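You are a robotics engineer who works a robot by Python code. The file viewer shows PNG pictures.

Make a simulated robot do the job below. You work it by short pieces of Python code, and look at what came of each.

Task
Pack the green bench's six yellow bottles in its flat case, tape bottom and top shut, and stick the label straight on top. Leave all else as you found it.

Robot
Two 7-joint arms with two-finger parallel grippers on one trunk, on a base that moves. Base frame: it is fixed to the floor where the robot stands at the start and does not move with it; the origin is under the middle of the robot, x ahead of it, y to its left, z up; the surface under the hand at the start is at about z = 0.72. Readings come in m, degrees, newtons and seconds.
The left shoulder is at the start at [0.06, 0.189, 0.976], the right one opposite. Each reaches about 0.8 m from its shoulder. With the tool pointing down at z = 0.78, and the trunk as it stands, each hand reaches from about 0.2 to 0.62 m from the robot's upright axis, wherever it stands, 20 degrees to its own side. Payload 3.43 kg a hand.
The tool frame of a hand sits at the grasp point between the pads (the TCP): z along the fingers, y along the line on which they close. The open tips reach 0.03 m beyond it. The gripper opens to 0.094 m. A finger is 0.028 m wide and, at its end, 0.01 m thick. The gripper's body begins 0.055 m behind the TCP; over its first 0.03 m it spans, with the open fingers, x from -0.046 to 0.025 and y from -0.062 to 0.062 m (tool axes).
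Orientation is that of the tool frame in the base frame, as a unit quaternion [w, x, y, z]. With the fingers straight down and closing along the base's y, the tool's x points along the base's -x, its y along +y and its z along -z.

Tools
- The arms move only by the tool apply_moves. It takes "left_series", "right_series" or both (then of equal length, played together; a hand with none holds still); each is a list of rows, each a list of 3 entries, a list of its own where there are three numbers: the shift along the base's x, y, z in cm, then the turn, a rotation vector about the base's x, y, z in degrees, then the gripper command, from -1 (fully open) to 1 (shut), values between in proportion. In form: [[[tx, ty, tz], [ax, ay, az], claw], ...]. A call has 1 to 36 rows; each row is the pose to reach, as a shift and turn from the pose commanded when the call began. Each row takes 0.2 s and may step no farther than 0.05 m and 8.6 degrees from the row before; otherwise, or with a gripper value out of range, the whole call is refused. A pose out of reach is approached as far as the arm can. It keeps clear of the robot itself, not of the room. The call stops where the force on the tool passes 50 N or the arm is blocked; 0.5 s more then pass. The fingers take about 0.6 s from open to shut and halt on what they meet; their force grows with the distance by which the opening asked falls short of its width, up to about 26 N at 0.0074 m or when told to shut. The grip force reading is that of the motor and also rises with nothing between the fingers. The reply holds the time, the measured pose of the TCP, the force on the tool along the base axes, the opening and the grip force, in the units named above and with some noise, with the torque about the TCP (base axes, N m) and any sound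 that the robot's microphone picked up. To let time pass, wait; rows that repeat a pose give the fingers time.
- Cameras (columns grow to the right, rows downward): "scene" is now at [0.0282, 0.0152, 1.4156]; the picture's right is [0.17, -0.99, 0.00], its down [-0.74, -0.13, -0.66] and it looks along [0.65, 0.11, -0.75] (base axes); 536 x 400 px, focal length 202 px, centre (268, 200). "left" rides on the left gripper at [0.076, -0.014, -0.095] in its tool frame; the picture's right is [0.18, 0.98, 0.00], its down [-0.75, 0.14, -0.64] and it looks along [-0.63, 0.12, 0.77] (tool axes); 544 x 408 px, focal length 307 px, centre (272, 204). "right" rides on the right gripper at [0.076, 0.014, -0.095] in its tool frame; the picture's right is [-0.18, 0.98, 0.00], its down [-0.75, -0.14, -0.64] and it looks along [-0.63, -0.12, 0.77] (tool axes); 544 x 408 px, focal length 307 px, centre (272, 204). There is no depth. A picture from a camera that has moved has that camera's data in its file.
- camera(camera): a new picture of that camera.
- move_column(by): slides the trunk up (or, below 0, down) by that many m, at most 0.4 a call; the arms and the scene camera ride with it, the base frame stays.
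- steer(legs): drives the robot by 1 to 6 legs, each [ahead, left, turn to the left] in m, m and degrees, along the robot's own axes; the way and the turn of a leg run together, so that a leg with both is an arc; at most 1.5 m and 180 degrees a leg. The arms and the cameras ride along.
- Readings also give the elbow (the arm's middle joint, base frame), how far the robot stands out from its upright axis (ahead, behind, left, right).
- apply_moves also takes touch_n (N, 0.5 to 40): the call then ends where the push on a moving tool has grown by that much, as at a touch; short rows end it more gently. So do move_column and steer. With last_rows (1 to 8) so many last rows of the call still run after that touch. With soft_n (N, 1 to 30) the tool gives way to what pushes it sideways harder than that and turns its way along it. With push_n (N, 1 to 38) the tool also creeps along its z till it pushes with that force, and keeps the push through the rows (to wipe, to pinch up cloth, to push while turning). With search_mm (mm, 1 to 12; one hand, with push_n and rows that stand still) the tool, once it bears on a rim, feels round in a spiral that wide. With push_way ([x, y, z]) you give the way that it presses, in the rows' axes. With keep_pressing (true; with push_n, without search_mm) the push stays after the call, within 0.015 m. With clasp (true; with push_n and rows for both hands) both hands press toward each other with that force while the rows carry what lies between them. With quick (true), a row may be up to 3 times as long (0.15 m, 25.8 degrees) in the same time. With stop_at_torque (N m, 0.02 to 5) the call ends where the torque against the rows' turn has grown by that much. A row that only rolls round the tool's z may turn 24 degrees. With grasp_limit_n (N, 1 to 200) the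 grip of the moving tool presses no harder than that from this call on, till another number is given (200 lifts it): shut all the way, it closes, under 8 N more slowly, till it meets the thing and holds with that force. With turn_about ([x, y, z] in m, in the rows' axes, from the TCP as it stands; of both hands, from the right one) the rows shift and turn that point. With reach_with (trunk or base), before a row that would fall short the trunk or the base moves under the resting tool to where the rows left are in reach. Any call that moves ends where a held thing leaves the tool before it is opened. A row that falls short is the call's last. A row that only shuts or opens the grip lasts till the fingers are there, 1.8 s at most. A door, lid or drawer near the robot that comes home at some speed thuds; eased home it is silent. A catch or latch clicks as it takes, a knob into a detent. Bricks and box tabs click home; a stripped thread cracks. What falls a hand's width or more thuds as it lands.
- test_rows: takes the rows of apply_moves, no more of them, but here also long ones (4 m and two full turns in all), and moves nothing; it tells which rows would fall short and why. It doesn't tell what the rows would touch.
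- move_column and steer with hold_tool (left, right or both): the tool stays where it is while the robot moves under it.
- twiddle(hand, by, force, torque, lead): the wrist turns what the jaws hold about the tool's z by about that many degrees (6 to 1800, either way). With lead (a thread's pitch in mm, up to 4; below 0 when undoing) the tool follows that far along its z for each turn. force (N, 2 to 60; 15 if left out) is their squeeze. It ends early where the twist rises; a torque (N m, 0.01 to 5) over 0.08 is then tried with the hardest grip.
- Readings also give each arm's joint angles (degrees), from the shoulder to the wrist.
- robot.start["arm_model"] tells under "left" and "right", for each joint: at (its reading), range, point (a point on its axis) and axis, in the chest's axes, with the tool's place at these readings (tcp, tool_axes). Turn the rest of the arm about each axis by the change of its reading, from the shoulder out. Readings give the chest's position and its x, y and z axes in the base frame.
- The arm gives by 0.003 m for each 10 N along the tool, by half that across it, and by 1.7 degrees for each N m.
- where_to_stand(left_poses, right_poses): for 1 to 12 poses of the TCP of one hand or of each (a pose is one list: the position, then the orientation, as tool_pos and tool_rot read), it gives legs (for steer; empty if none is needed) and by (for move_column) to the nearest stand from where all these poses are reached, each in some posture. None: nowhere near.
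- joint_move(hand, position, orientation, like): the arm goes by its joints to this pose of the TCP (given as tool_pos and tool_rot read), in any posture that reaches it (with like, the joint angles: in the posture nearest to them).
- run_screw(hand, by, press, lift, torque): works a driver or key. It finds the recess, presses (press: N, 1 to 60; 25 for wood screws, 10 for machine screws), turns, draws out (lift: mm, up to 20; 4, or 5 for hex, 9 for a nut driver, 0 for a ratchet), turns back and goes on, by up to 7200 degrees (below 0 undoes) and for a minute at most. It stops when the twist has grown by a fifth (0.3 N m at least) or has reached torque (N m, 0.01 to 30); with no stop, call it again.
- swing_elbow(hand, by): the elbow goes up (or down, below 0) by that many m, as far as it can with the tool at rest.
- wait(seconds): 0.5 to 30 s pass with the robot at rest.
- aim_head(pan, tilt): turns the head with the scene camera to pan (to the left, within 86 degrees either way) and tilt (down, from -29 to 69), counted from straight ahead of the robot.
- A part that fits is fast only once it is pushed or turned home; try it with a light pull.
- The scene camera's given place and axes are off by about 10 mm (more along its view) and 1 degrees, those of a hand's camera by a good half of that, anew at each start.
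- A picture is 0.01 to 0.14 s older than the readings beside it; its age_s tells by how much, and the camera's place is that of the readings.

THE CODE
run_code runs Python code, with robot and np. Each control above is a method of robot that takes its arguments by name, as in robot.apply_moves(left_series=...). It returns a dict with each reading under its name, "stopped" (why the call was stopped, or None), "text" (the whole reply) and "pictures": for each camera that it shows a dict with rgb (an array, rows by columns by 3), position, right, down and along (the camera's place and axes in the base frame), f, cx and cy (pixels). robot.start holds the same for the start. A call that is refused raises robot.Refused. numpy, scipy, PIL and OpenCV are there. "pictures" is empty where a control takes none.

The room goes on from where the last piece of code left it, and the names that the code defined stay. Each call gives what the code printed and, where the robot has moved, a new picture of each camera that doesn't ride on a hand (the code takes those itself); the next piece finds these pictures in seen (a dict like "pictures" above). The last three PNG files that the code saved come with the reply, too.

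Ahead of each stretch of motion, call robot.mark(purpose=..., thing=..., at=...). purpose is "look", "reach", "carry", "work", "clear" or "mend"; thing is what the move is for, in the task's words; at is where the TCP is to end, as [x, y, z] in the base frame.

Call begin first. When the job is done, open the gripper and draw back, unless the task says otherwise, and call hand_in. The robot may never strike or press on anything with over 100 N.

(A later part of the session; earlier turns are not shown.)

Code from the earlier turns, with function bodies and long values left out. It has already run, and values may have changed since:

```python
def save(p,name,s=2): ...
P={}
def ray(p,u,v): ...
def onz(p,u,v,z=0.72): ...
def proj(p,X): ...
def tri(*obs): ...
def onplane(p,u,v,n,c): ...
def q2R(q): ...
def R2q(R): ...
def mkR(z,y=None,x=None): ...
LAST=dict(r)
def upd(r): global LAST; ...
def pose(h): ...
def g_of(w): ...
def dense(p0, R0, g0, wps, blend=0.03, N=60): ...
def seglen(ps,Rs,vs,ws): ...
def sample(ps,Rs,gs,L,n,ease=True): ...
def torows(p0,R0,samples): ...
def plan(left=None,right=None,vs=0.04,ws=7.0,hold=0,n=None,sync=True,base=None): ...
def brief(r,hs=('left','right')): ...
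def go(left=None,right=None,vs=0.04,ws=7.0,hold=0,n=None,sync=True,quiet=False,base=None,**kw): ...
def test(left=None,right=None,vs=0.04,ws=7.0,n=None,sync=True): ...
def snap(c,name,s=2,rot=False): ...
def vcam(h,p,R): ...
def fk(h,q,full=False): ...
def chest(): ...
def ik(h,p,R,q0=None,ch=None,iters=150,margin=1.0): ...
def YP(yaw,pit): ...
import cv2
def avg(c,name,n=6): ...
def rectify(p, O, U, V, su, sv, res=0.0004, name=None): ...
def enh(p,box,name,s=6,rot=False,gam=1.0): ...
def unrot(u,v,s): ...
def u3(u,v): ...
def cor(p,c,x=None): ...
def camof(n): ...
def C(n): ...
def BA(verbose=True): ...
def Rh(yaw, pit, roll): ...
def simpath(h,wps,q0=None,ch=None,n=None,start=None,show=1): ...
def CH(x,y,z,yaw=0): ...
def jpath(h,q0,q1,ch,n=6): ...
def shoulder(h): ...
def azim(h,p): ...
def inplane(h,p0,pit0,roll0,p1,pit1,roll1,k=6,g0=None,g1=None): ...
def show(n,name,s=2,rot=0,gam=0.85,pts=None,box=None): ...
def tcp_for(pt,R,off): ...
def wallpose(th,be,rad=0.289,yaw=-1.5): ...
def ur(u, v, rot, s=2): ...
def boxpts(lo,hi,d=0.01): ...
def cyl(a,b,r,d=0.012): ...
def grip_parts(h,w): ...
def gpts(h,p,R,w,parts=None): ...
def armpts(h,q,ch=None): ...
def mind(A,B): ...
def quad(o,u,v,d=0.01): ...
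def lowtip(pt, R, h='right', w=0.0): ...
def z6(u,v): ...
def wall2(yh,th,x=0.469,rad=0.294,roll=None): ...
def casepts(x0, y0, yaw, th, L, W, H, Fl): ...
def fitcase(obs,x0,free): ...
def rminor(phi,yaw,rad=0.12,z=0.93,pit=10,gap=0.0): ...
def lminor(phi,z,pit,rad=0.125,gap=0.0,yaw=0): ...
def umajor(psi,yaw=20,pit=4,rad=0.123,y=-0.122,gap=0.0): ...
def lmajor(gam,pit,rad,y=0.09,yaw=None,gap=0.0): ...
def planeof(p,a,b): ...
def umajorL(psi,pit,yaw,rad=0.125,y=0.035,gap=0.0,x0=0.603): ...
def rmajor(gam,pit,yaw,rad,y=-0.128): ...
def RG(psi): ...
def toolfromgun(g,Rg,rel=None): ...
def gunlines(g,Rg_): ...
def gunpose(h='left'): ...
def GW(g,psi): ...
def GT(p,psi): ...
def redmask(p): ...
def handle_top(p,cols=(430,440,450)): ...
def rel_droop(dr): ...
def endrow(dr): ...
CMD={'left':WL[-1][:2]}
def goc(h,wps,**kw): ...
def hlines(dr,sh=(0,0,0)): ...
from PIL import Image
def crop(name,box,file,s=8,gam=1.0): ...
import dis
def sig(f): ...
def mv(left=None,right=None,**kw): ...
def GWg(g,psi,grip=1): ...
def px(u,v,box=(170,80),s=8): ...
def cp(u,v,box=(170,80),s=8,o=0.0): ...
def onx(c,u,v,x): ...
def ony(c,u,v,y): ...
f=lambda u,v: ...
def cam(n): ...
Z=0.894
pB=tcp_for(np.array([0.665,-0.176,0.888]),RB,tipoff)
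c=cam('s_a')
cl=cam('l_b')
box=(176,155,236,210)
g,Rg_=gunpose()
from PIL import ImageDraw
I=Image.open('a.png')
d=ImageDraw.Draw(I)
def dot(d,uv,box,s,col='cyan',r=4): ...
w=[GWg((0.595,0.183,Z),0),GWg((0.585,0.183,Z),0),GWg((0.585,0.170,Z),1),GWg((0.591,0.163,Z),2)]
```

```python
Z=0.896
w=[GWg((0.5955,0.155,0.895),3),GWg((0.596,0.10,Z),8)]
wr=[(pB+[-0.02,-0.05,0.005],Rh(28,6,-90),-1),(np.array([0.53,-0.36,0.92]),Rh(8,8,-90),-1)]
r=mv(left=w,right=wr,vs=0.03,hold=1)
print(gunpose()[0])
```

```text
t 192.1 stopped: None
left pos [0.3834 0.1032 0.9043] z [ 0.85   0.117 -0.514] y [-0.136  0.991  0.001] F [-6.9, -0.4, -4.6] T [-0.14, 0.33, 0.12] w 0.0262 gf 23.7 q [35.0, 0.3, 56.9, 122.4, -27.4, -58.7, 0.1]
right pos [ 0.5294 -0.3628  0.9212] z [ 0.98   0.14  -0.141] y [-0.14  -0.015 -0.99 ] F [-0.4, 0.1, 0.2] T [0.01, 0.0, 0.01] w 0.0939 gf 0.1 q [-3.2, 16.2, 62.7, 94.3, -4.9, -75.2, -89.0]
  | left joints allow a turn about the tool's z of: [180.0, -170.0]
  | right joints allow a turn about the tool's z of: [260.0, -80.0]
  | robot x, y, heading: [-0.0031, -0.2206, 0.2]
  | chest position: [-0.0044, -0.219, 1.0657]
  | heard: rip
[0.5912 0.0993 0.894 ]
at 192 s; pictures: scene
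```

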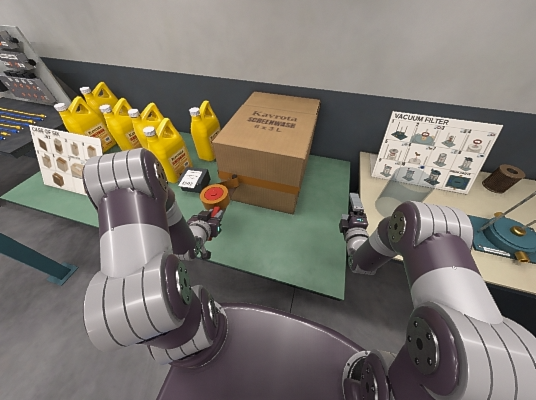

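```python
w=[GWg((0.5965,-0.02,Z),13),GWg((0.5965,-0.15,Z),17)]
wr=[(np.array([0.42,-0.53,0.945]),Rh(-20,10,-90),-1),(np.array([0.34,-0.68,0.95]),Rh(-42,10,-90),-1)]
test(left=w,right=wr)
r=mv(left=w,right=wr,vs=0.025,hold=1)
print(gunpose()[0])
avg('left','l_b',3); show('l_b','b.png'); avg('scene','s_a',4); crop('s_a',(200,130,320,230),'c.png',9,0.8)
cl=cam('l_b'); g,Rg_=gunpose(); print(proj(cl,g+Rg_.apply([0,-0.012,-0.024])))
```

```text
10 rows: every row is in reach
t 196.3 stopped: None
left pos [ 0.3865 -0.1796  0.9047] z [ 0.818  0.255 -0.515] y [-0.297  0.955 -0.   ] F [-9.6, 0.8, -4.2] T [-0.21, 0.39, 0.5] w 0.0262 gf 24.0 q [-50.8, 12.4, 47.0, 112.9, 72.6, -56.2, -8.5]
right pos [ 0.3395 -0.6813  0.9505] z [ 0.729 -0.662 -0.173] y [-0.122  0.123 -0.985] F [-0.4, 0.0, -0.9] T [-0.01, 0.02, 0.03] w 0.0939 gf 0.0 q [45.7, 0.8, 66.5, 113.7, -3.3, -81.0, -89.6]
  | left joints allow a turn about the tool's z of: [170.0, -200.0]
  | right joints allow a turn about the tool's z of: [260.0, -80.0]
  | robot x, y, heading: [-0.0031, -0.2206, 0.2]
  | chest position: [-0.005, -0.2195, 1.0682]
  | heard: rip, rip, rip
[ 0.5921 -0.1492  0.8941]
[221.6471 126.5679]
at 196 s; pictures: scene, b.png, c.png
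```

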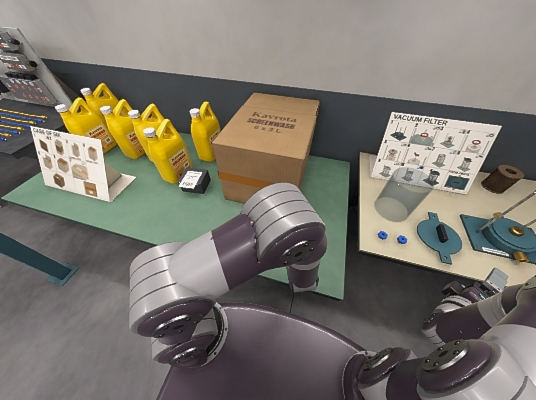

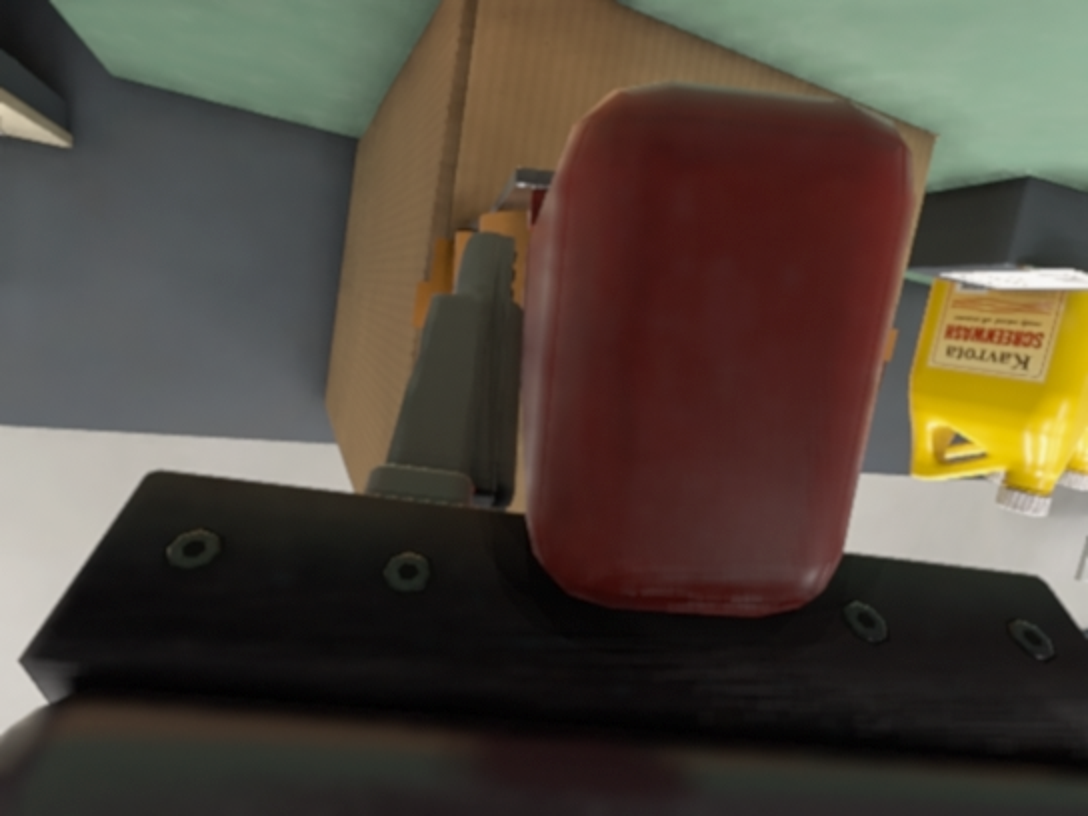

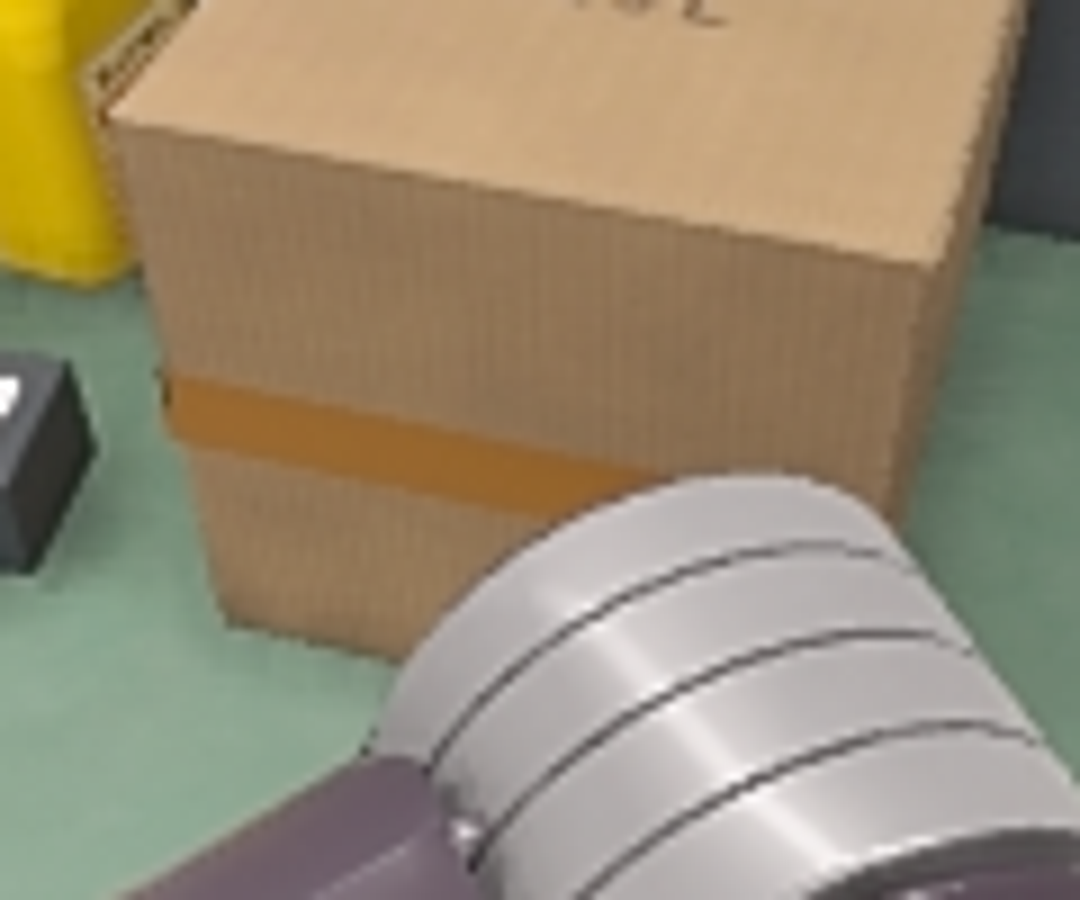

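```python
crop('l_b',(190,90,250,170),'a.png',14,0.8)
f=lambda u,v:(190+u/14,90+v/14)
print(g)
```

```text
[ 0.5921 -0.1492  0.8941]
at 196 s; pictures: a.png
```

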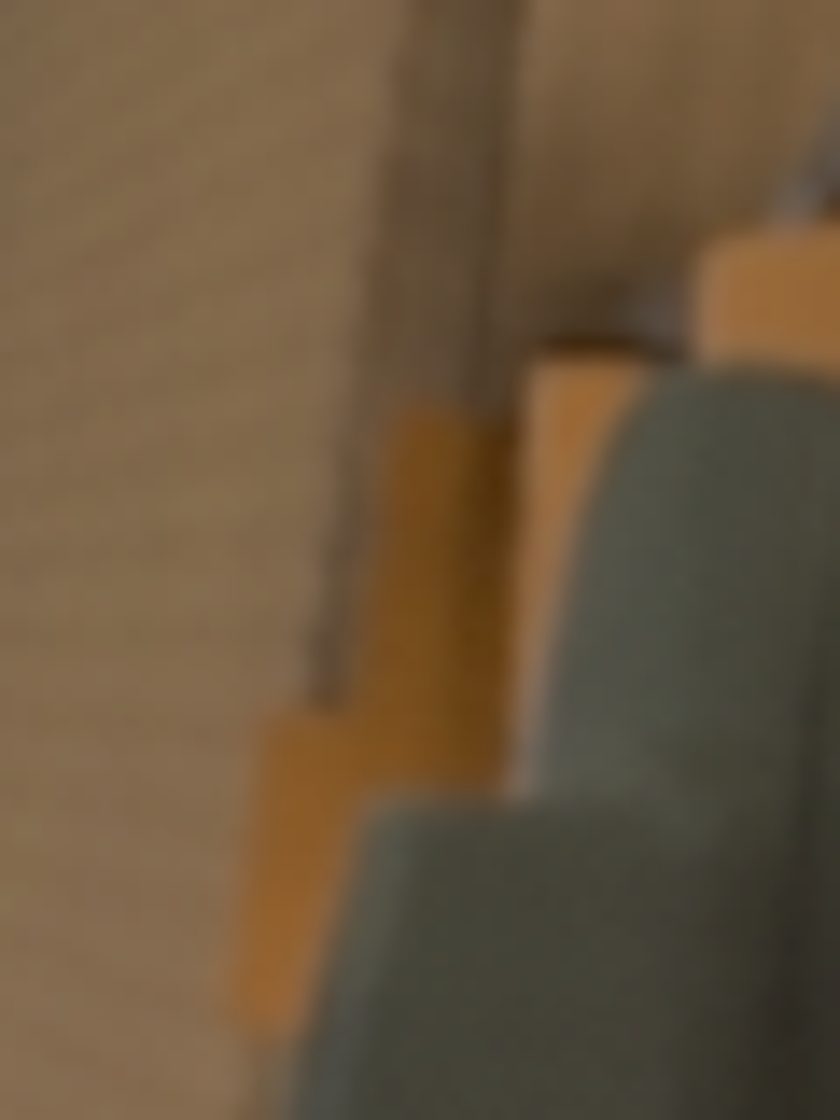

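```python
print('lower flap edge',onx(cl,*f(490,300),0.607),'wall',onx(cl,*f(360,300),0.613),'tape end lower',onx(cl,*f(380,500),0.607),'tape end upper',onx(cl,*f(250,850),0.607))
a=onx(cl,*f(522,450),0.599); print('roller right boundary',a, 'centre y',a[1]+0.0115)
print('far bottom corner',onz(cl,358/2,138/2,0.7203))
```

```text
lower flap edge [ 0.607  -0.1568  0.8532] wall [ 0.613  -0.1652  0.8545] tape end lower [ 0.607  -0.1631  0.8692] tape end upper [ 0.607  -0.1695  0.8964]
roller right boundary [ 0.599  -0.1548  0.8643] centre y -0.14332105637085604
far bottom corner [ 1.0808 -0.1694  0.7203]
at 196 s; pictures: none, as the robot has not moved
```

```python
robot.mark(purpose='work',thing='tape tail on the end wall',at=list(GW((0.645,-0.186,Z),61)[0]))
r=robot.steer(legs=[[0,-0.08,0]],hold_tool='left'); upd(r); brief(r,('left',))
CMD.pop('right',None)
print(gunpose()[0])
w=[GWg((0.5965,-0.176,Z),18),GWg((0.598,-0.194,Z),20)]
r=mv(left=w,vs=0.012,ws=4,touch_n=7)
print(gunpose()[0])
avg('left','l_b',3); crop('l_b',(170,70,290,190),'b.png',8,0.8)
```

```text
t 198.6 stopped: None
left pos [ 0.3854 -0.1804  0.9055] z [ 0.819  0.249 -0.517] y [-0.291  0.957 -0.   ] F [-9.5, 0.6, -3.4] T [-0.22, 0.35, 0.34] w 0.0262 gf 23.5 q [-36.4, 4.4, 53.9, 121.3, 53.3, -58.6, -0.3]
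  | robot x, y, heading: [-0.0076, -0.2967, -0.1]
  | chest position: [-0.0042, -0.3005, 1.0688]
[ 0.5912 -0.1515  0.8945]
t 201.3 stopped: None
left pos [ 0.3888 -0.2361  0.9042] z [ 0.803  0.292 -0.519] y [-0.34   0.94   0.003] F [-0.7, -0.3, -4.2] T [-0.22, 0.29, 0.0] w 0.0262 gf 23.8 q [-47.6, 11.4, 47.7, 114.7, 71.1, -56.5, -7.0]
  | left joints allow a turn about the tool's z of: [170.0, -200.0]
  | robot x, y, heading: [-0.0076, -0.2965, -0.1]
  | chest position: [-0.0027, -0.3018, 1.0682]
[ 0.5927 -0.1964  0.8925]
at 201 s; pictures: scene, b.png
```

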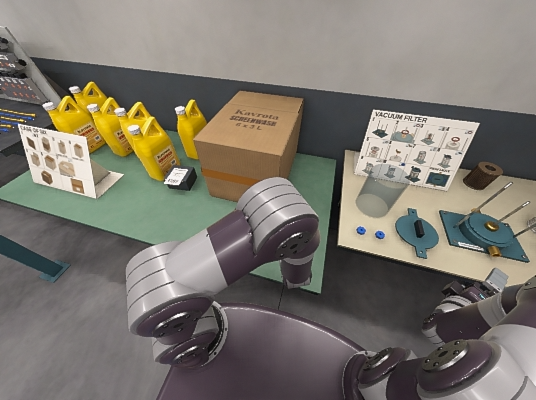

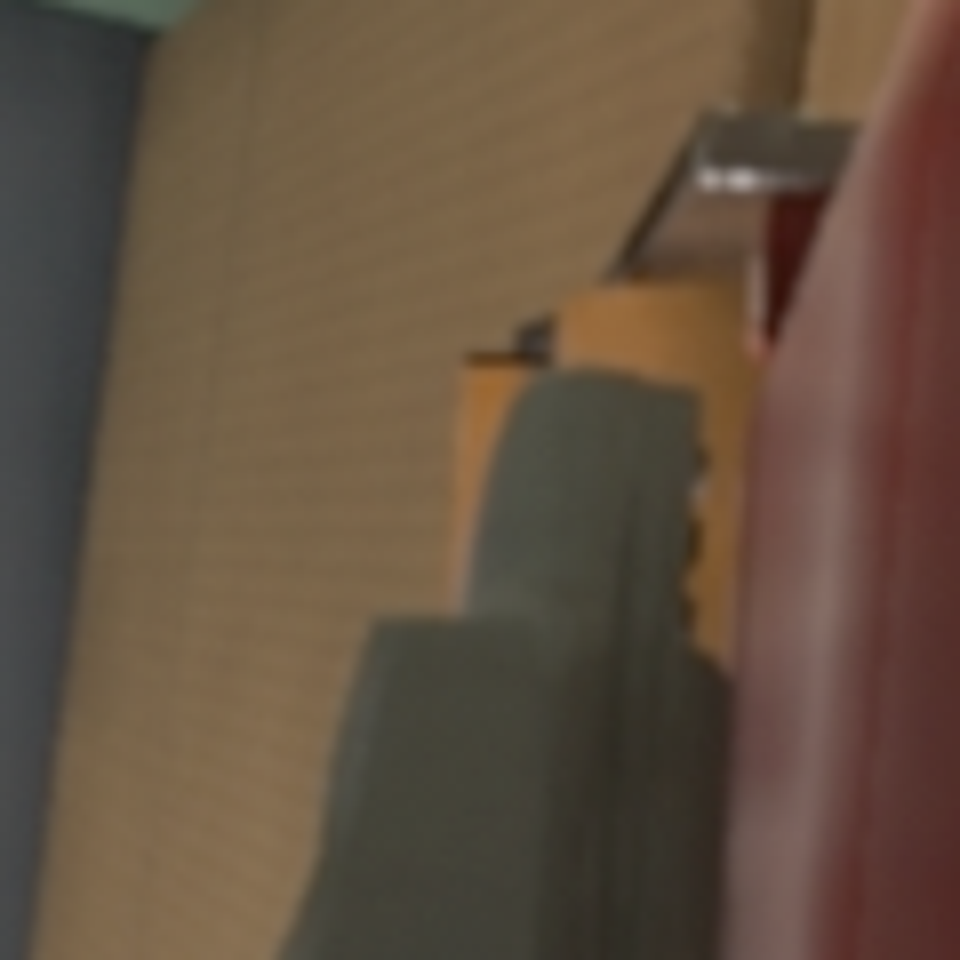

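```python
CMD.pop('left',None)
w=[GWg((0.606,-0.195,Z),40),GWg((0.622,-0.191,Z),60),GWg((0.634,-0.187,Z),62)]
test(left=w)
r=mv(left=w,vs=0.02,ws=6,touch_n=5)
print(gunpose()[0])
avg('left','l_b',3); show('l_b','b.png');avg('scene','s_a',4); crop('s_a',(220,140,300,215),'c.png',12,0.8)
```

```text
7 rows: every row is in reach
t 209.4 stopped: None
left pos [ 0.5089 -0.3507  0.9056] z [ 0.416  0.756 -0.506] y [-0.876  0.482 -0.   ] F [0.0, -1.5, -4.6] T [-0.37, 0.1, -0.19] w 0.0262 gf 23.3 q [-47.1, 62.6, 11.7, 54.2, 124.4, -83.9, -48.3]
  | left joints allow a turn about the tool's z of: [120.0, -230.0]
  | robot x, y, heading: [-0.0076, -0.2965, -0.1]
  | chest position: [-0.0023, -0.3021, 1.0691]
[ 0.636  -0.1862  0.8972]
at 209 s; pictures: scene, b.png, c.png
```

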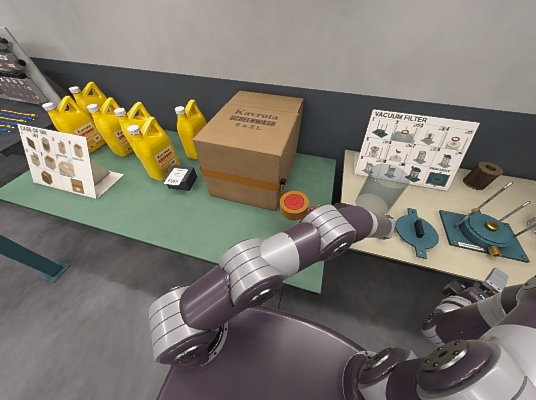

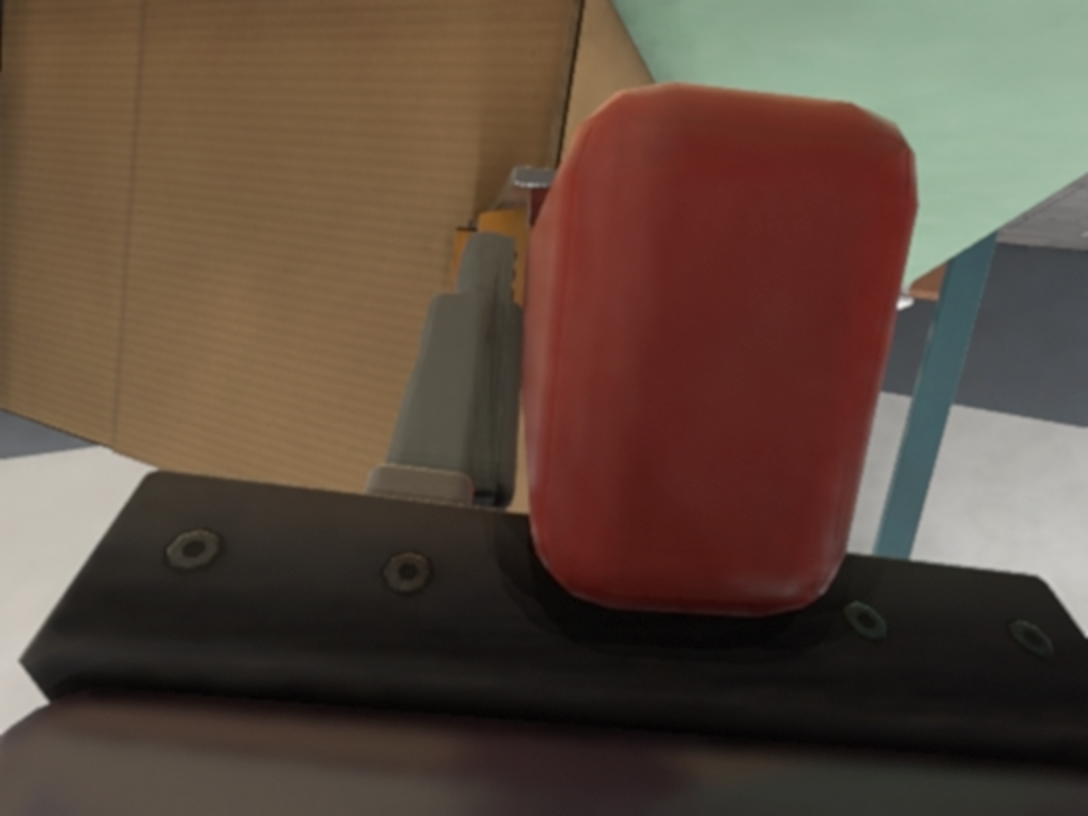

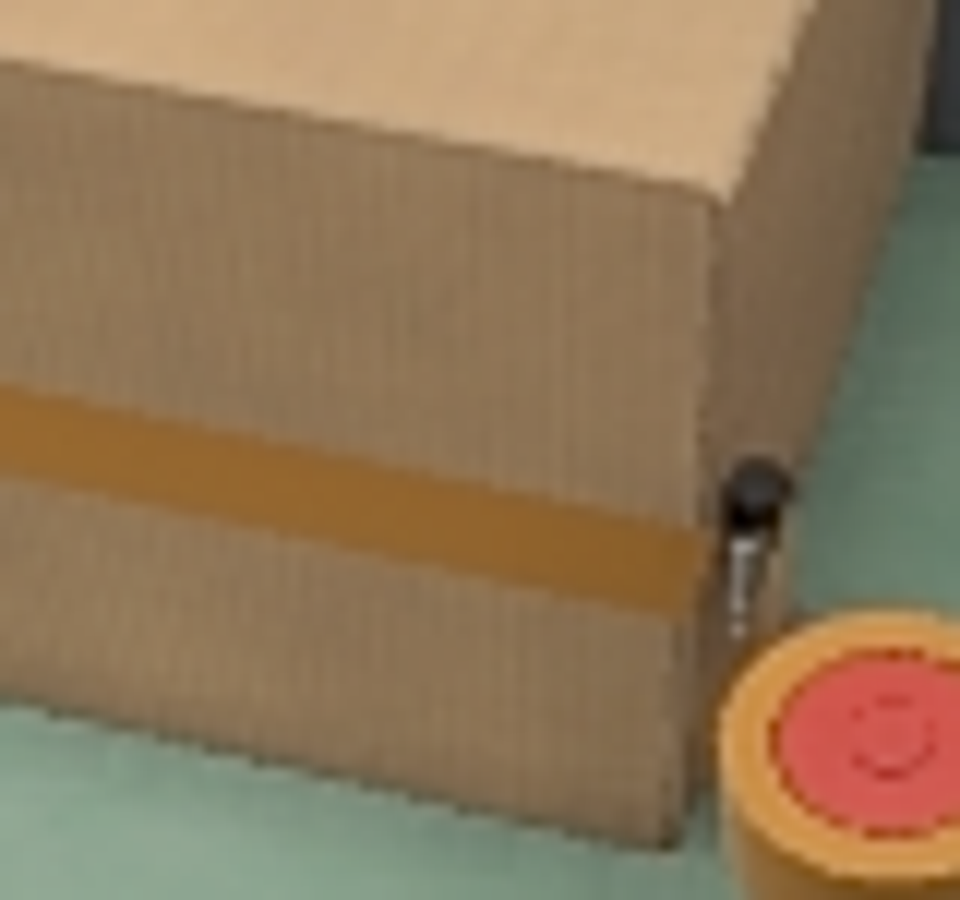

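```python
w=[GWg((0.640,-0.182,Z),61),GWg((0.682,-0.179,Z),57)]
robot.mark(purpose='work',thing='tape tail on the end wall',at=list(w[-1][0]))
r=mv(left=w,vs=0.012,ws=4,hold=2)
print(gunpose()[0])
avg('left','l_b',3); show('l_b','b.png');avg('scene','s_a',4); crop('s_a',(220,140,300,215),'c.png',12,0.8)
```

```text
t 210.7 stopped: None
left pos [ 0.5426 -0.3317  0.9056] z [ 0.476  0.718 -0.507] y [-0.833  0.553  0.001] F [1.3, -0.8, -4.4] T [-0.39, 0.16, -0.14] w 0.0262 gf 23.3 q [-43.4, 61.4, 12.4, 55.5, 119.7, -77.8, -51.2]
  | left joints allow a turn about the tool's z of: [120.0, -230.0]
  | robot x, y, heading: [-0.0076, -0.2965, -0.1]
  | chest position: [-0.0023, -0.3019, 1.0691]
[ 0.683  -0.1784  0.8968]
at 211 s; pictures: scene, b.png, c.png
```

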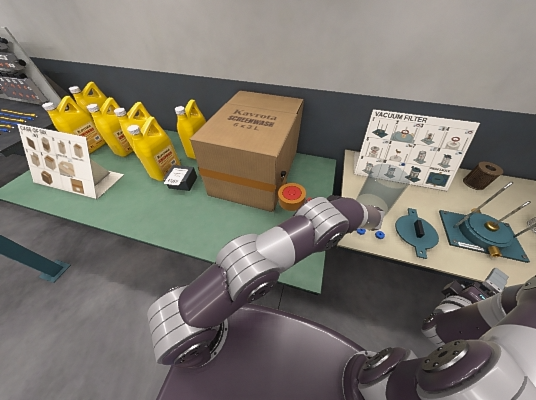

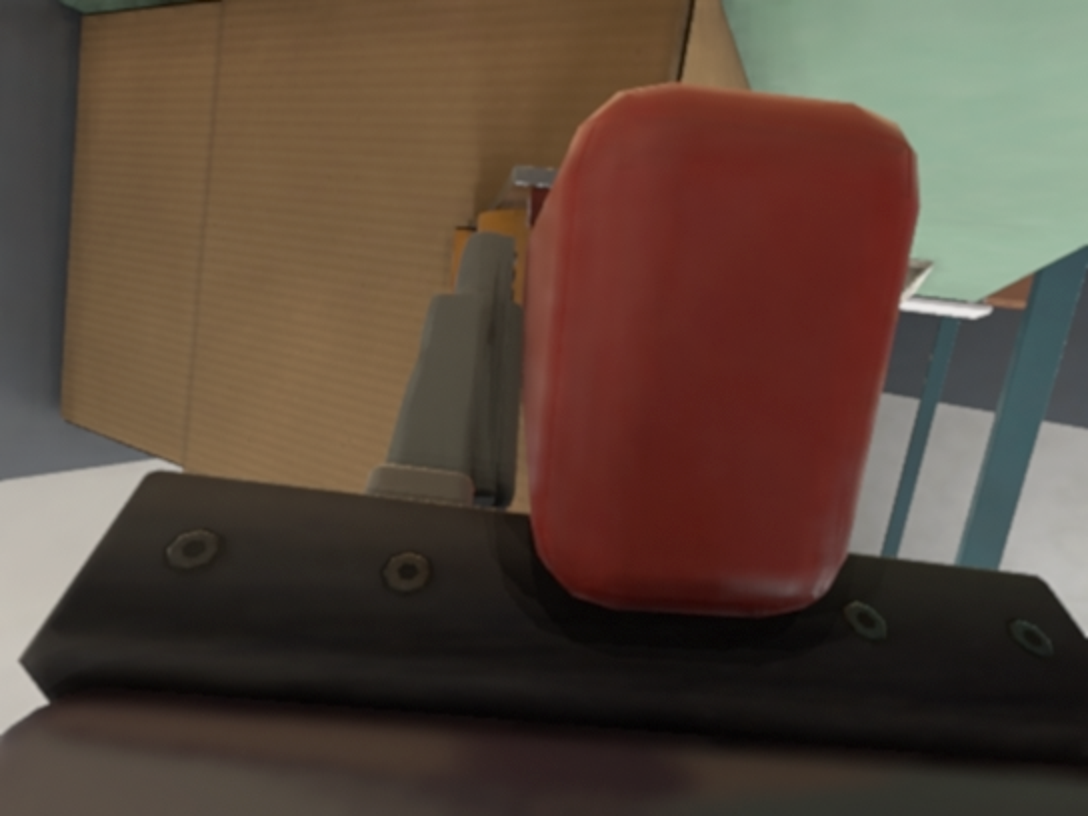

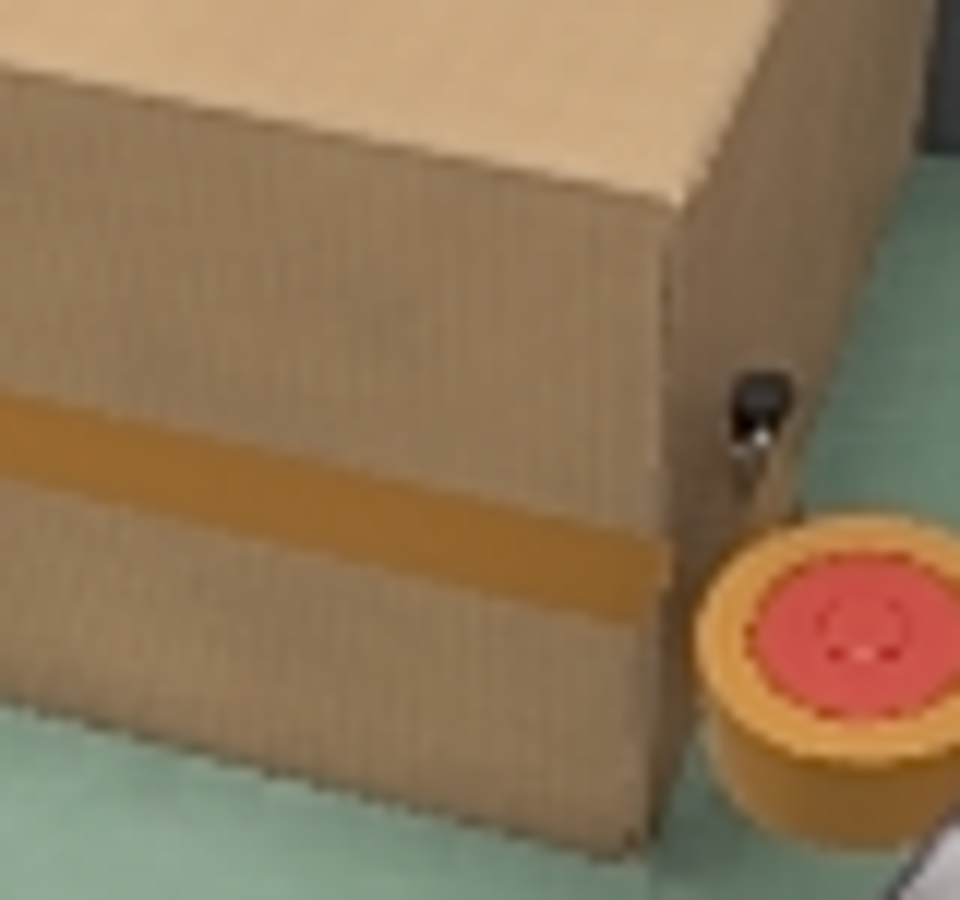

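```python
avg('scene','s_a',24)
im=P['s_a']['rgb'].astype(float)
box=(262,160,300,200)
sub=im[box[1]:box[3],box[0]:box[2]]
sat=(sub[...,0]-sub[...,2])/(sub[...,0]+sub[...,2])
S=np.clip((sat-0.15)/0.5,0,1)*255
A=Image.fromarray((np.clip(sub/255*1.5,0,1)*255).astype(np.uint8)).resize((38*14,40*14),Image.BICUBIC)
B=Image.fromarray(S.astype(np.uint8)).convert('RGB').resize((38*14,40*14),Image.BICUBIC)
I=Image.new('RGB',(38*28,40*14)); I.paste(A,(0,0)); I.paste(B,(38*14,0)); I.save('a.png')
print(LAST['text'])
```

```text
t: 210.7
left_tool_pos: [0.5426, -0.3317, 0.9056]
left_tool_rot: [0.437, -0.41, 0.765, 0.235]
left_ft_force: [1.3, -0.8, -4.4]
left_mean force: [-0.06, -1.12, -4.08]
left_wrist_torque: [-0.39, 0.16, -0.14]
left_gripper_width: 0.0262
left_gripper_force: 23.3
left_joint angles: [-43.4, 61.4, 12.4, 55.5, 119.7, -77.8, -51.2]
left_elbow: [0.2741, -0.3199, 1.1528]
right_tool_pos: [0.3419, -0.7616, 0.9486]
right_tool_rot: [0.263, -0.307, 0.702, -0.587]
right_ft_force: [0.0, -0.5, -0.7]
right_mean force: [-0.07, 0.09, -0.12]
right_wrist_torque: [0.0, -0.03, -0.02]
right_gripper_width: 0.0939
right_gripper_force: 0.0
right_joint angles: [45.7, 0.6, 66.5, 113.9, -3.4, -81.1, -89.6]
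right_elbow: [0.1686, -0.6047, 1.2567]
left joints allow a turn about the tool's z of: [120.0, -230.0]
trunk travel left (down, up): [-0.641, 0.349]
robot x, y, heading: [-0.0076, -0.2965, -0.1]
stands out: [0.585, 0.263, 0.28, 0.5]
chest position: [-0.0023, -0.3019, 1.0691]
chest axes: [[1.0, 0.0027, -0.0017], [-0.0027, 1.0, 0.0017], [0.0017, -0.0016, 1.0]]
head pan, tilt: [15.1, 50.0]
at 211 s; pictures: a.png
```

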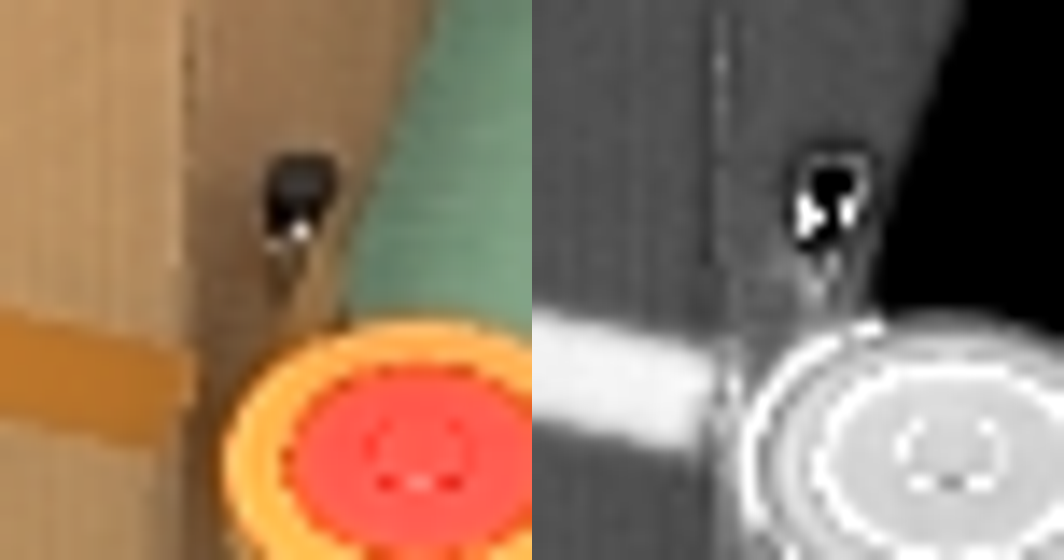

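```python
def band(name,ys,x=0.607):
    c=cam(name); im=P[name]['rgb'].astype(float)
    zs=np.arange(0.83,0.945,0.001); out=[]
    for y in ys:
        vals=[]
        for z in zs:
            acc=0
            for dy in (-0.008,-0.004,0,0.004,0.008):
                u,v=proj(c,np.array([x,y+dy,z]))
                px_=cv2.getRectSubPix(im.astype(np.float32),(1,1),(float(u-0.5),float(v-0.5)))[0,0]
                acc+=px_[2]/px_[0]
            vals.append(acc/5)
        vals=np.array(vals); hi=np.median(np.r_[vals[:10],vals[-10:]]); lo=vals.min()
        wgt=np.clip((hi-vals)/(hi-lo),0,1); m=wgt>0.5
        out.append((round(y,3),round(zs[m].min(),3),round(zs[m].max(),3),round(wgt.sum()*0.001,4)))
    return out
for o in band('s_a',np.arange(0.17,-0.16,-0.025)): print(o)
print()
for o in band('s_g3',np.arange(0.16,0.0,-0.025)): print(o)
```

```text
(np.float64(0.17), np.float64(0.862), np.float64(0.908), np.float32(0.0478))
(np.float64(0.145), np.float64(0.861), np.float64(0.907), np.float32(0.0475))
(np.float64(0.12), np.float64(0.859), np.float64(0.906), np.float32(0.0477))
(np.float64(0.095), np.float64(0.858), np.float64(0.905), np.float32(0.0483))
(np.float64(0.07), np.float64(0.858), np.float64(0.904), np.float32(0.0475))
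(np.float64(0.045), np.float64(0.856), np.float64(0.903), np.float32(0.0477))
(np.float64(0.02), np.float64(0.855), np.float64(0.902), np.float32(0.048))
(np.float64(-0.005), np.float64(0.854), np.float64(0.901), np.float32(0.048))
(np.float64(-0.03), np.float64(0.853), np.float64(0.9), np.float32(0.0478))
(np.float64(-0.055), np.float64(0.852), np.float64(0.899), np.float32(0.0481))
(np.float64(-0.08), np.float64(0.851), np.float64(0.898), np.float32(0.0481))
(np.float64(-0.105), np.float64(0.85), np.float64(0.897), np.float32(0.0484))
(np.float64(-0.13), np.float64(0.849), np.float64(0.896), np.float32(0.0473))
(np.float64(-0.155), np.float64(0.839), np.float64(0.888), np.float32(0.0435))

(np.float64(0.16), np.float64(0.863), np.float64(0.909), np.float32(0.0472))
(np.float64(0.135), np.float64(0.862), np.float64(0.908), np.float32(0.0472))
(np.float64(0.11), np.float64(0.862), np.float64(0.908), np.float32(0.0475))
(np.float64(0.085), np.float64(0.862), np.float64(0.908), np.float32(0.0472))
(np.float64(0.06), np.float64(0.862), np.float64(0.908), np.float32(0.0473))
(np.float64(0.035), np.float64(0.861), np.float64(0.907), np.float32(0.0476))
(np.float64(0.01), np.float64(0.86), np.float64(0.908), np.float32(0.0516))
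at 211 s; pictures: none, as the robot has not moved
```

```python
def allpts(h,q,ch,w):
    p,R=None,None
    A=armpts(h,q,ch)
    return A
qL=np.array(LAST['left_joint angles'],float); qR=np.array(LAST['right_joint angles'],float)
ch0=CH(-0.0023,-0.3019,1.0691)
A=armpts('left',qL,ch0); print(A.shape,A.min(0),A.max(0))
dis.dis(armpts)
```

```text
(743, 3) [ 0.0127 -0.5142  0.9802] [ 0.4787 -0.0673  1.2116]
  28           RESUME                   0

  29           LOAD_FAST                2 (ch)
               POP_JUMP_IF_NOT_NONE    10 (to L1)
               LOAD_GLOBAL              1 (chest + NULL)
               CALL                     0
               JUMP_FORWARD             1 (to L2)
       L1:     LOAD_FAST                2 (ch)
       L2:     UNPACK_SEQUENCE          2
               STORE_FAST_STORE_FAST   52 (c, A)

  30           LOAD_GLOBAL              3 (fk + NULL)
               LOAD_FAST_LOAD_FAST      1 (h, q)
               LOAD_CONST               1 (True)
               CALL                     3
               UNPACK_SEQUENCE          4
               STORE_FAST_STORE_FAST   86 (t, R)
               STORE_FAST_STORE_FAST  120 (pts, ax)
               LOAD_FAST_LOAD_FAST    116 (pts, A)
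               LOAD_ATTR                4 (T)
               BINARY_OP                4 (@)
               LOAD_FAST                3 (c)
               BINARY_OP                0 (+)
               STORE_FAST               9 (Q)

  31           LOAD_GLOBAL              6 (np)
               LOAD_ATTR                9 (vstack + NULL|self)
               LOAD_CONST               2 (((1, 2, 0.058), (2, 3, 0.055), (3, 4, 0.052), (4, 5, 0.042)))
               GET_ITER
               LOAD_FAST_AND_CLEAR     10 (i)
               LOAD_FAST_AND_CLEAR     11 (j)
               LOAD_FAST_AND_CLEAR     12 (r)
               SWAP                     4
       L3:     BUILD_LIST               0
               SWAP                     2
               GET_ITER
       L4:     FOR_ITER                24 (to L5)
               UNPACK_SEQUENCE          3
               STORE_FAST_STORE_FAST  171 (i, j)
               STORE_FAST              12 (r)
               LOAD_GLOBAL             11 (cyl + NULL)
               LOAD_FAST_LOAD_FAST    154 (Q, i)
               BINARY_SUBSCR
               LOAD_FAST_LOAD_FAST    155 (Q, j)
               BINARY_SUBSCR
               LOAD_FAST               12 (r)
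               LOAD_CONST               3 (0.018)
               CALL                     4
               LIST_APPEND              2
               JUMP_BACKWARD           26 (to L4)
       L5:     END_FOR
               POP_TOP
       L6:     SWAP                     4
               STORE_FAST              12 (r)
               STORE_FAST              11 (j)
               STORE_FAST              10 (i)
               CALL                     1
               RETURN_VALUE

  --   L7:     SWAP                     2
               POP_TOP

  31           SWAP                     4
               STORE_FAST              12 (r)
               STORE_FAST              11 (j)
               STORE_FAST              10 (i)
               RERAISE                  0
ExceptionTable:
  L3 to L6 -> L7 [6]
at 211 s; pictures: none, as the robot has not moved
```

```python
def jpts(h,q,ch):
    c_,A_=ch; t,R,pts,ax=fk(h,q,True)
    Q=np.array(pts)@A_.T+c_
    return Q, np.array(t)@A_.T+c_
def caps(h,q,ch):
    Q,t=jpts(h,q,ch)
    z=(t-Q[5]); z/=np.linalg.norm(z)
    return [(Q[1],Q[2],0.07),(Q[2],Q[3],0.065),(Q[3],Q[4],0.06),(Q[4],Q[5],0.048),(Q[5],t-0.06*z,0.055),(t-0.06*z,t+0.03*z,0.03)]
def segd(a,b,c_,d):
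    s=np.linspace(0,1,12)[:,None]; A=a+(b-a)*s; B=c_+(d-c_)*s
    return np.min(np.linalg.norm(A[:,None]-B[None],axis=2))
def armgap(qL,qR,ch):
    return min((segd(a,b,c_,d)-r1-r2,i,j) for i,(a,b,r1) in enumerate(caps('left',qL,ch)) for j,(c_,d,r2) in enumerate(caps('right',qR,ch)))
print(jpts('left',qL,ch0)[0].round(3), LAST['left_elbow'])
best=[]
for by in (-0.30,-0.25,-0.36):
 for cz in (1.069,1.17):
  ch=CH(-0.003,by,cz)
  for psi in (57,50):
    qLs=[]
    for gx in (0.68,0.615):
        p,R=GW((gx,-0.172,Z),psi); res=ik('left',p,R,qL,ch); qLs.append((res[0],res[1]))
    if max(e for _,e in qLs)>0.002: continue
    for tx,ty in ((0.63,-0.13),(0.66,-0.14)):
      for pit in (30,45,60,70):
        az=np.degrees(np.arctan2(ty-(by-0.189),tx-0.056))
        R=Rh(az,pit,0); p=tcp_for(np.array([tx,ty,1.052]),R,np.array([0,0,0.03]))
        res=ik('right',p,R,np.array([-30,20,30,50,0,20,0.]),ch)
        if res[1]>0.002 or res[2]>1: continue
        gap=min(armgap(q,res[0],ch) for q,_ in qLs)
        best.append((round(gap[0],3),gap[1:],by,cz,psi,tx,ty,pit,np.round(res[0]).astype(int).tolist()))
best.sort(reverse=True)
for b in best[:12]: print(b)
print([b for b in best if b[2]==-0.30 and b[3]==1.069][:4])
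```

```text
[[ 0.057 -0.113  0.97 ]
 [ 0.057 -0.113  1.07 ]
 [ 0.158 -0.209  1.146]
 [ 0.276 -0.32   1.157]
 [ 0.341 -0.382  1.129]
 [ 0.444 -0.479  1.012]
 [ 0.478 -0.429  0.977]] [0.2741, -0.3199, 1.1528]
(np.float64(0.017), (1, 1), -0.25, 1.17, 57, 0.63, -0.13, 45, [-28, 29, 39, 54, 0, 13, 0])
(np.float64(0.008), (1, 2), -0.25, 1.17, 57, 0.63, -0.13, 30, [-28, 24, 50, 59, 0, -13, 0])
(np.float64(0.003), (1, 1), -0.25, 1.17, 57, 0.66, -0.14, 45, [-26, 36, 35, 48, 0, 16, 0])
(np.float64(0.003), (1, 1), -0.25, 1.17, 57, 0.66, -0.14, 30, [-26, 29, 46, 54, 0, -10, 0])
(np.float64(-0.007), (1, 1), -0.25, 1.17, 57, 0.63, -0.13, 60, [-28, 43, 25, 42, 0, 40, 0])
(np.float64(-0.015), (1, 2), -0.25, 1.069, 57, 0.63, -0.13, 30, [-28, 15, 44, 61, 0, 0, 0])
(np.float64(-0.016), (1, 1), -0.25, 1.17, 50, 0.63, -0.13, 45, [-28, 29, 39, 54, 0, 13, 0])
(np.float64(-0.02), (1, 2), -0.25, 1.17, 50, 0.63, -0.13, 30, [-28, 24, 50, 59, 0, -13, 0])
(np.float64(-0.02), (1, 1), -0.25, 1.069, 57, 0.63, -0.13, 45, [-28, 25, 32, 52, 0, 26, 0])
(np.float64(-0.023), (1, 1), -0.25, 1.069, 57, 0.66, -0.14, 30, [-26, 21, 40, 56, 0, 3, 0])
(np.float64(-0.028), (1, 1), -0.25, 1.17, 57, 0.66, -0.14, 60, [-26, 52, 18, 34, 0, 45, 0])
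(np.float64(-0.028), (1, 1), -0.25, 1.17, 50, 0.66, -0.14, 45, [-26, 36, 35, 48, 0, 16, 0])
[(np.float64(-0.049), (1, 2), -0.3, 1.069, 57, 0.63, -0.13, 30, [-32, 22, 40, 55, 0, 3, 0]), (np.float64(-0.054), (2, 2), -0.3, 1.069, 50, 0.63, -0.13, 30, [-32, 22, 40, 55, 0, 3, 0]), (np.float64(-0.056), (1, 1), -0.3, 1.069, 57, 0.66, -0.14, 30, [-30, 28, 36, 50, 0, 6, 0]), (np.float64(-0.058), (1, 1), -0.3, 1.069, 57, 0.63, -0.13, 45, [-32, 33, 27, 45, 0, 30, 0])]
at 211 s; pictures: none, as the robot has not moved
```

```python
w=[GWg((0.683,-0.183,Z),42),GWg((0.680,-0.192,Z),30)]
robot.mark(purpose='work',thing='cut the tape',at=list(w[-1][0]))
r=mv(left=w,vs=0.02,ws=6)
print(gunpose()[0])
avg('left','l_b',2); show('l_b','b.png');avg('scene','s_a',4); crop('s_a',(220,140,300,215),'c.png',12,0.8)
```

```text
t 212.2 stopped: None
left pos [ 0.4849 -0.263   0.9048] z [ 0.748  0.425 -0.51 ] y [-0.491  0.871  0.006] F [-0.7, -1.7, -2.7] T [-0.18, 0.25, 0.05] w 0.0262 gf 23.3 q [-40.9, 27.8, 35.7, 94.7, 84.5, -54.6, -25.7]
  | left joints allow a turn about the tool's z of: [150.0, -220.0]
  | robot x, y, heading: [-0.0076, -0.2966, -0.1]
  | chest position: [-0.0028, -0.3017, 1.0691]
  | heard: snap
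[ 0.6796 -0.1902  0.8951]
at 212 s; pictures: scene, b.png, c.png
```

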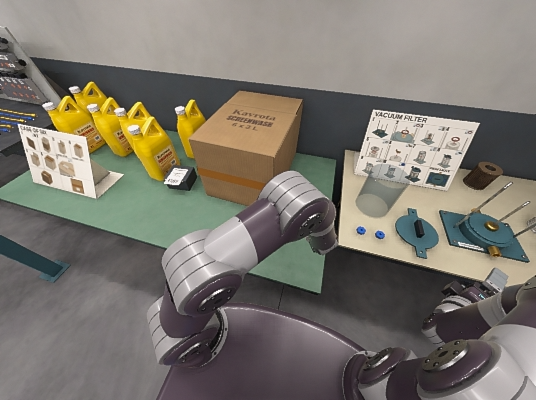

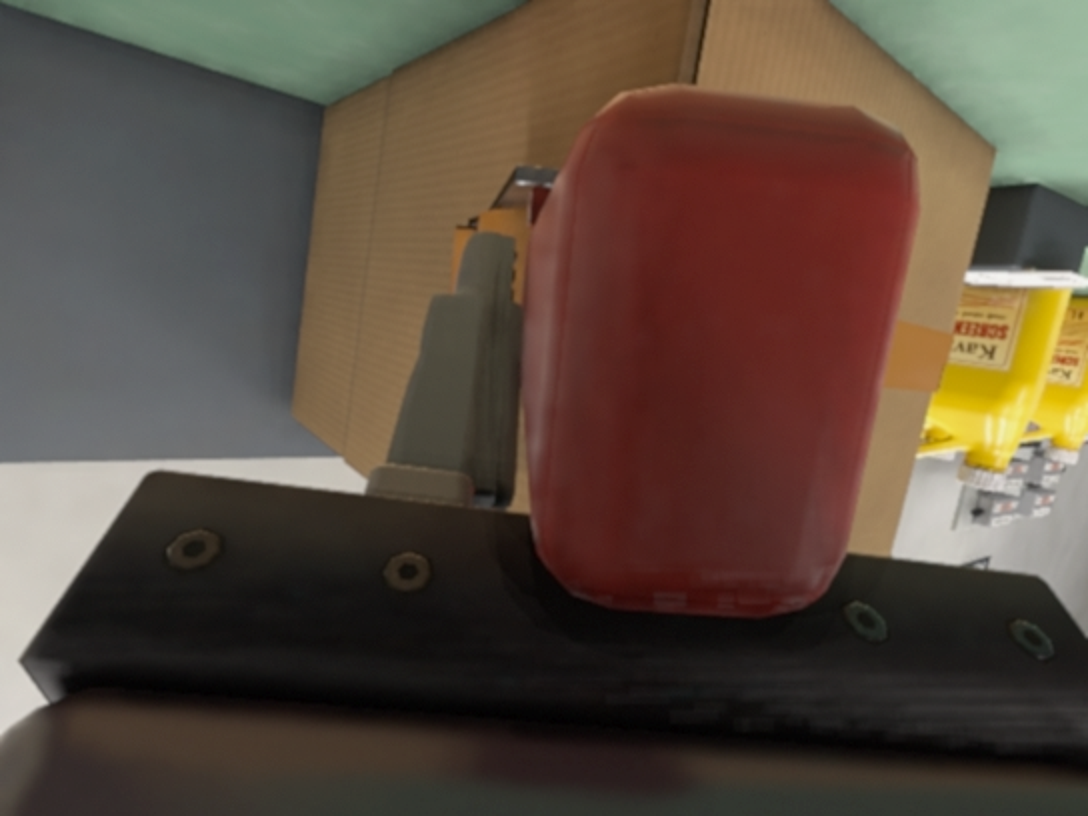

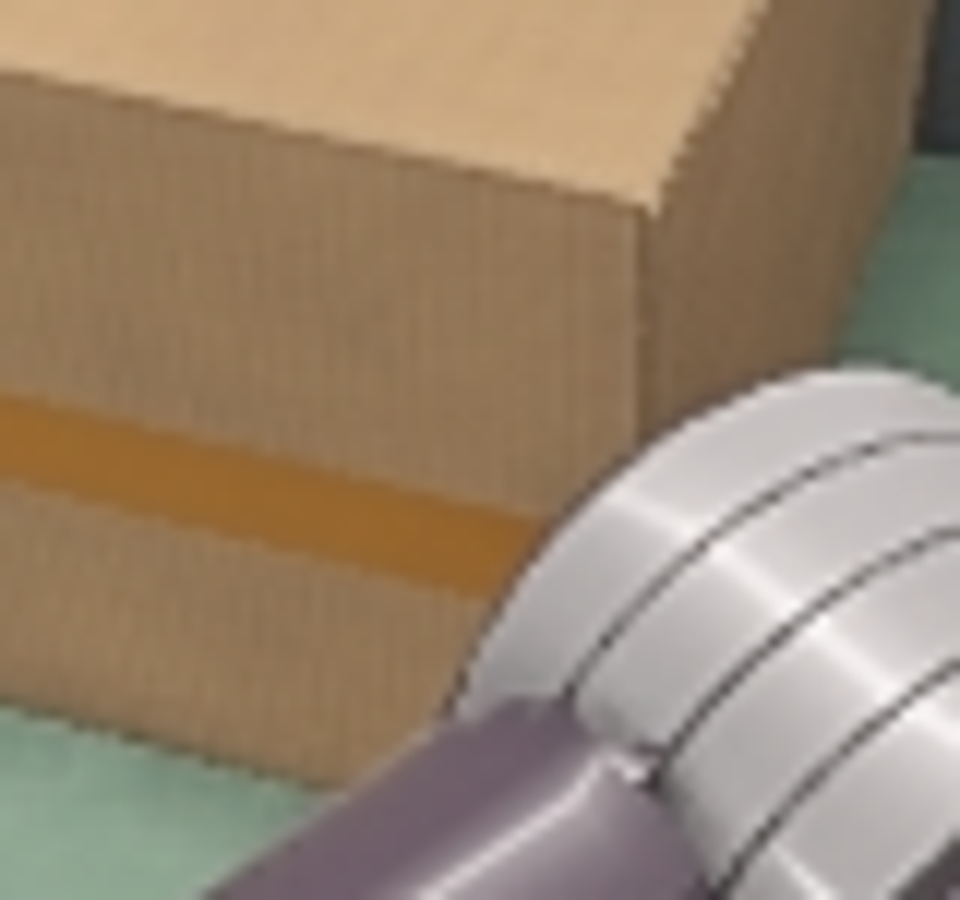

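```python
GP=np.array([0.658,-0.285,0.749]); PSP=35
w=[GWg((0.668,-0.25,0.87),33),GWg(GP+[0,0,0.035],PSP)]
robot.mark(purpose='carry',thing='tape gun',at=list(GW(GP,PSP)[0]))
r=mv(left=w,vs=0.035,quiet=True)
r=mv(left=[GWg(GP+[0,0,0.002],PSP)],vs=0.012,hold=1)
print(gunpose()[0])
avg('left','l_b',2); show('l_b','b.png');avg('scene','s_a',6); crop('s_a',(220,140,300,215),'c.png',12,0.8)
```

```text
t 214.6 stopped: None
left pos [ 0.4685 -0.3733  0.7631] z [ 0.718  0.488 -0.497] y [-0.561  0.828  0.002] F [-5.1, 1.6, 6.5] T [0.03, -0.05, -0.17] w 0.0262 gf 23.5 q [-53.6, 65.4, 26.3, 63.1, 101.6, -62.2, -28.8]
  | left joints allow a turn about the tool's z of: [140.0, -220.0]
  | robot x, y, heading: [-0.0077, -0.2965, -0.1]
  | chest position: [-0.0044, -0.3011, 1.0683]
[ 0.6567 -0.2847  0.7567]
at 215 s; pictures: scene, b.png, c.png
```

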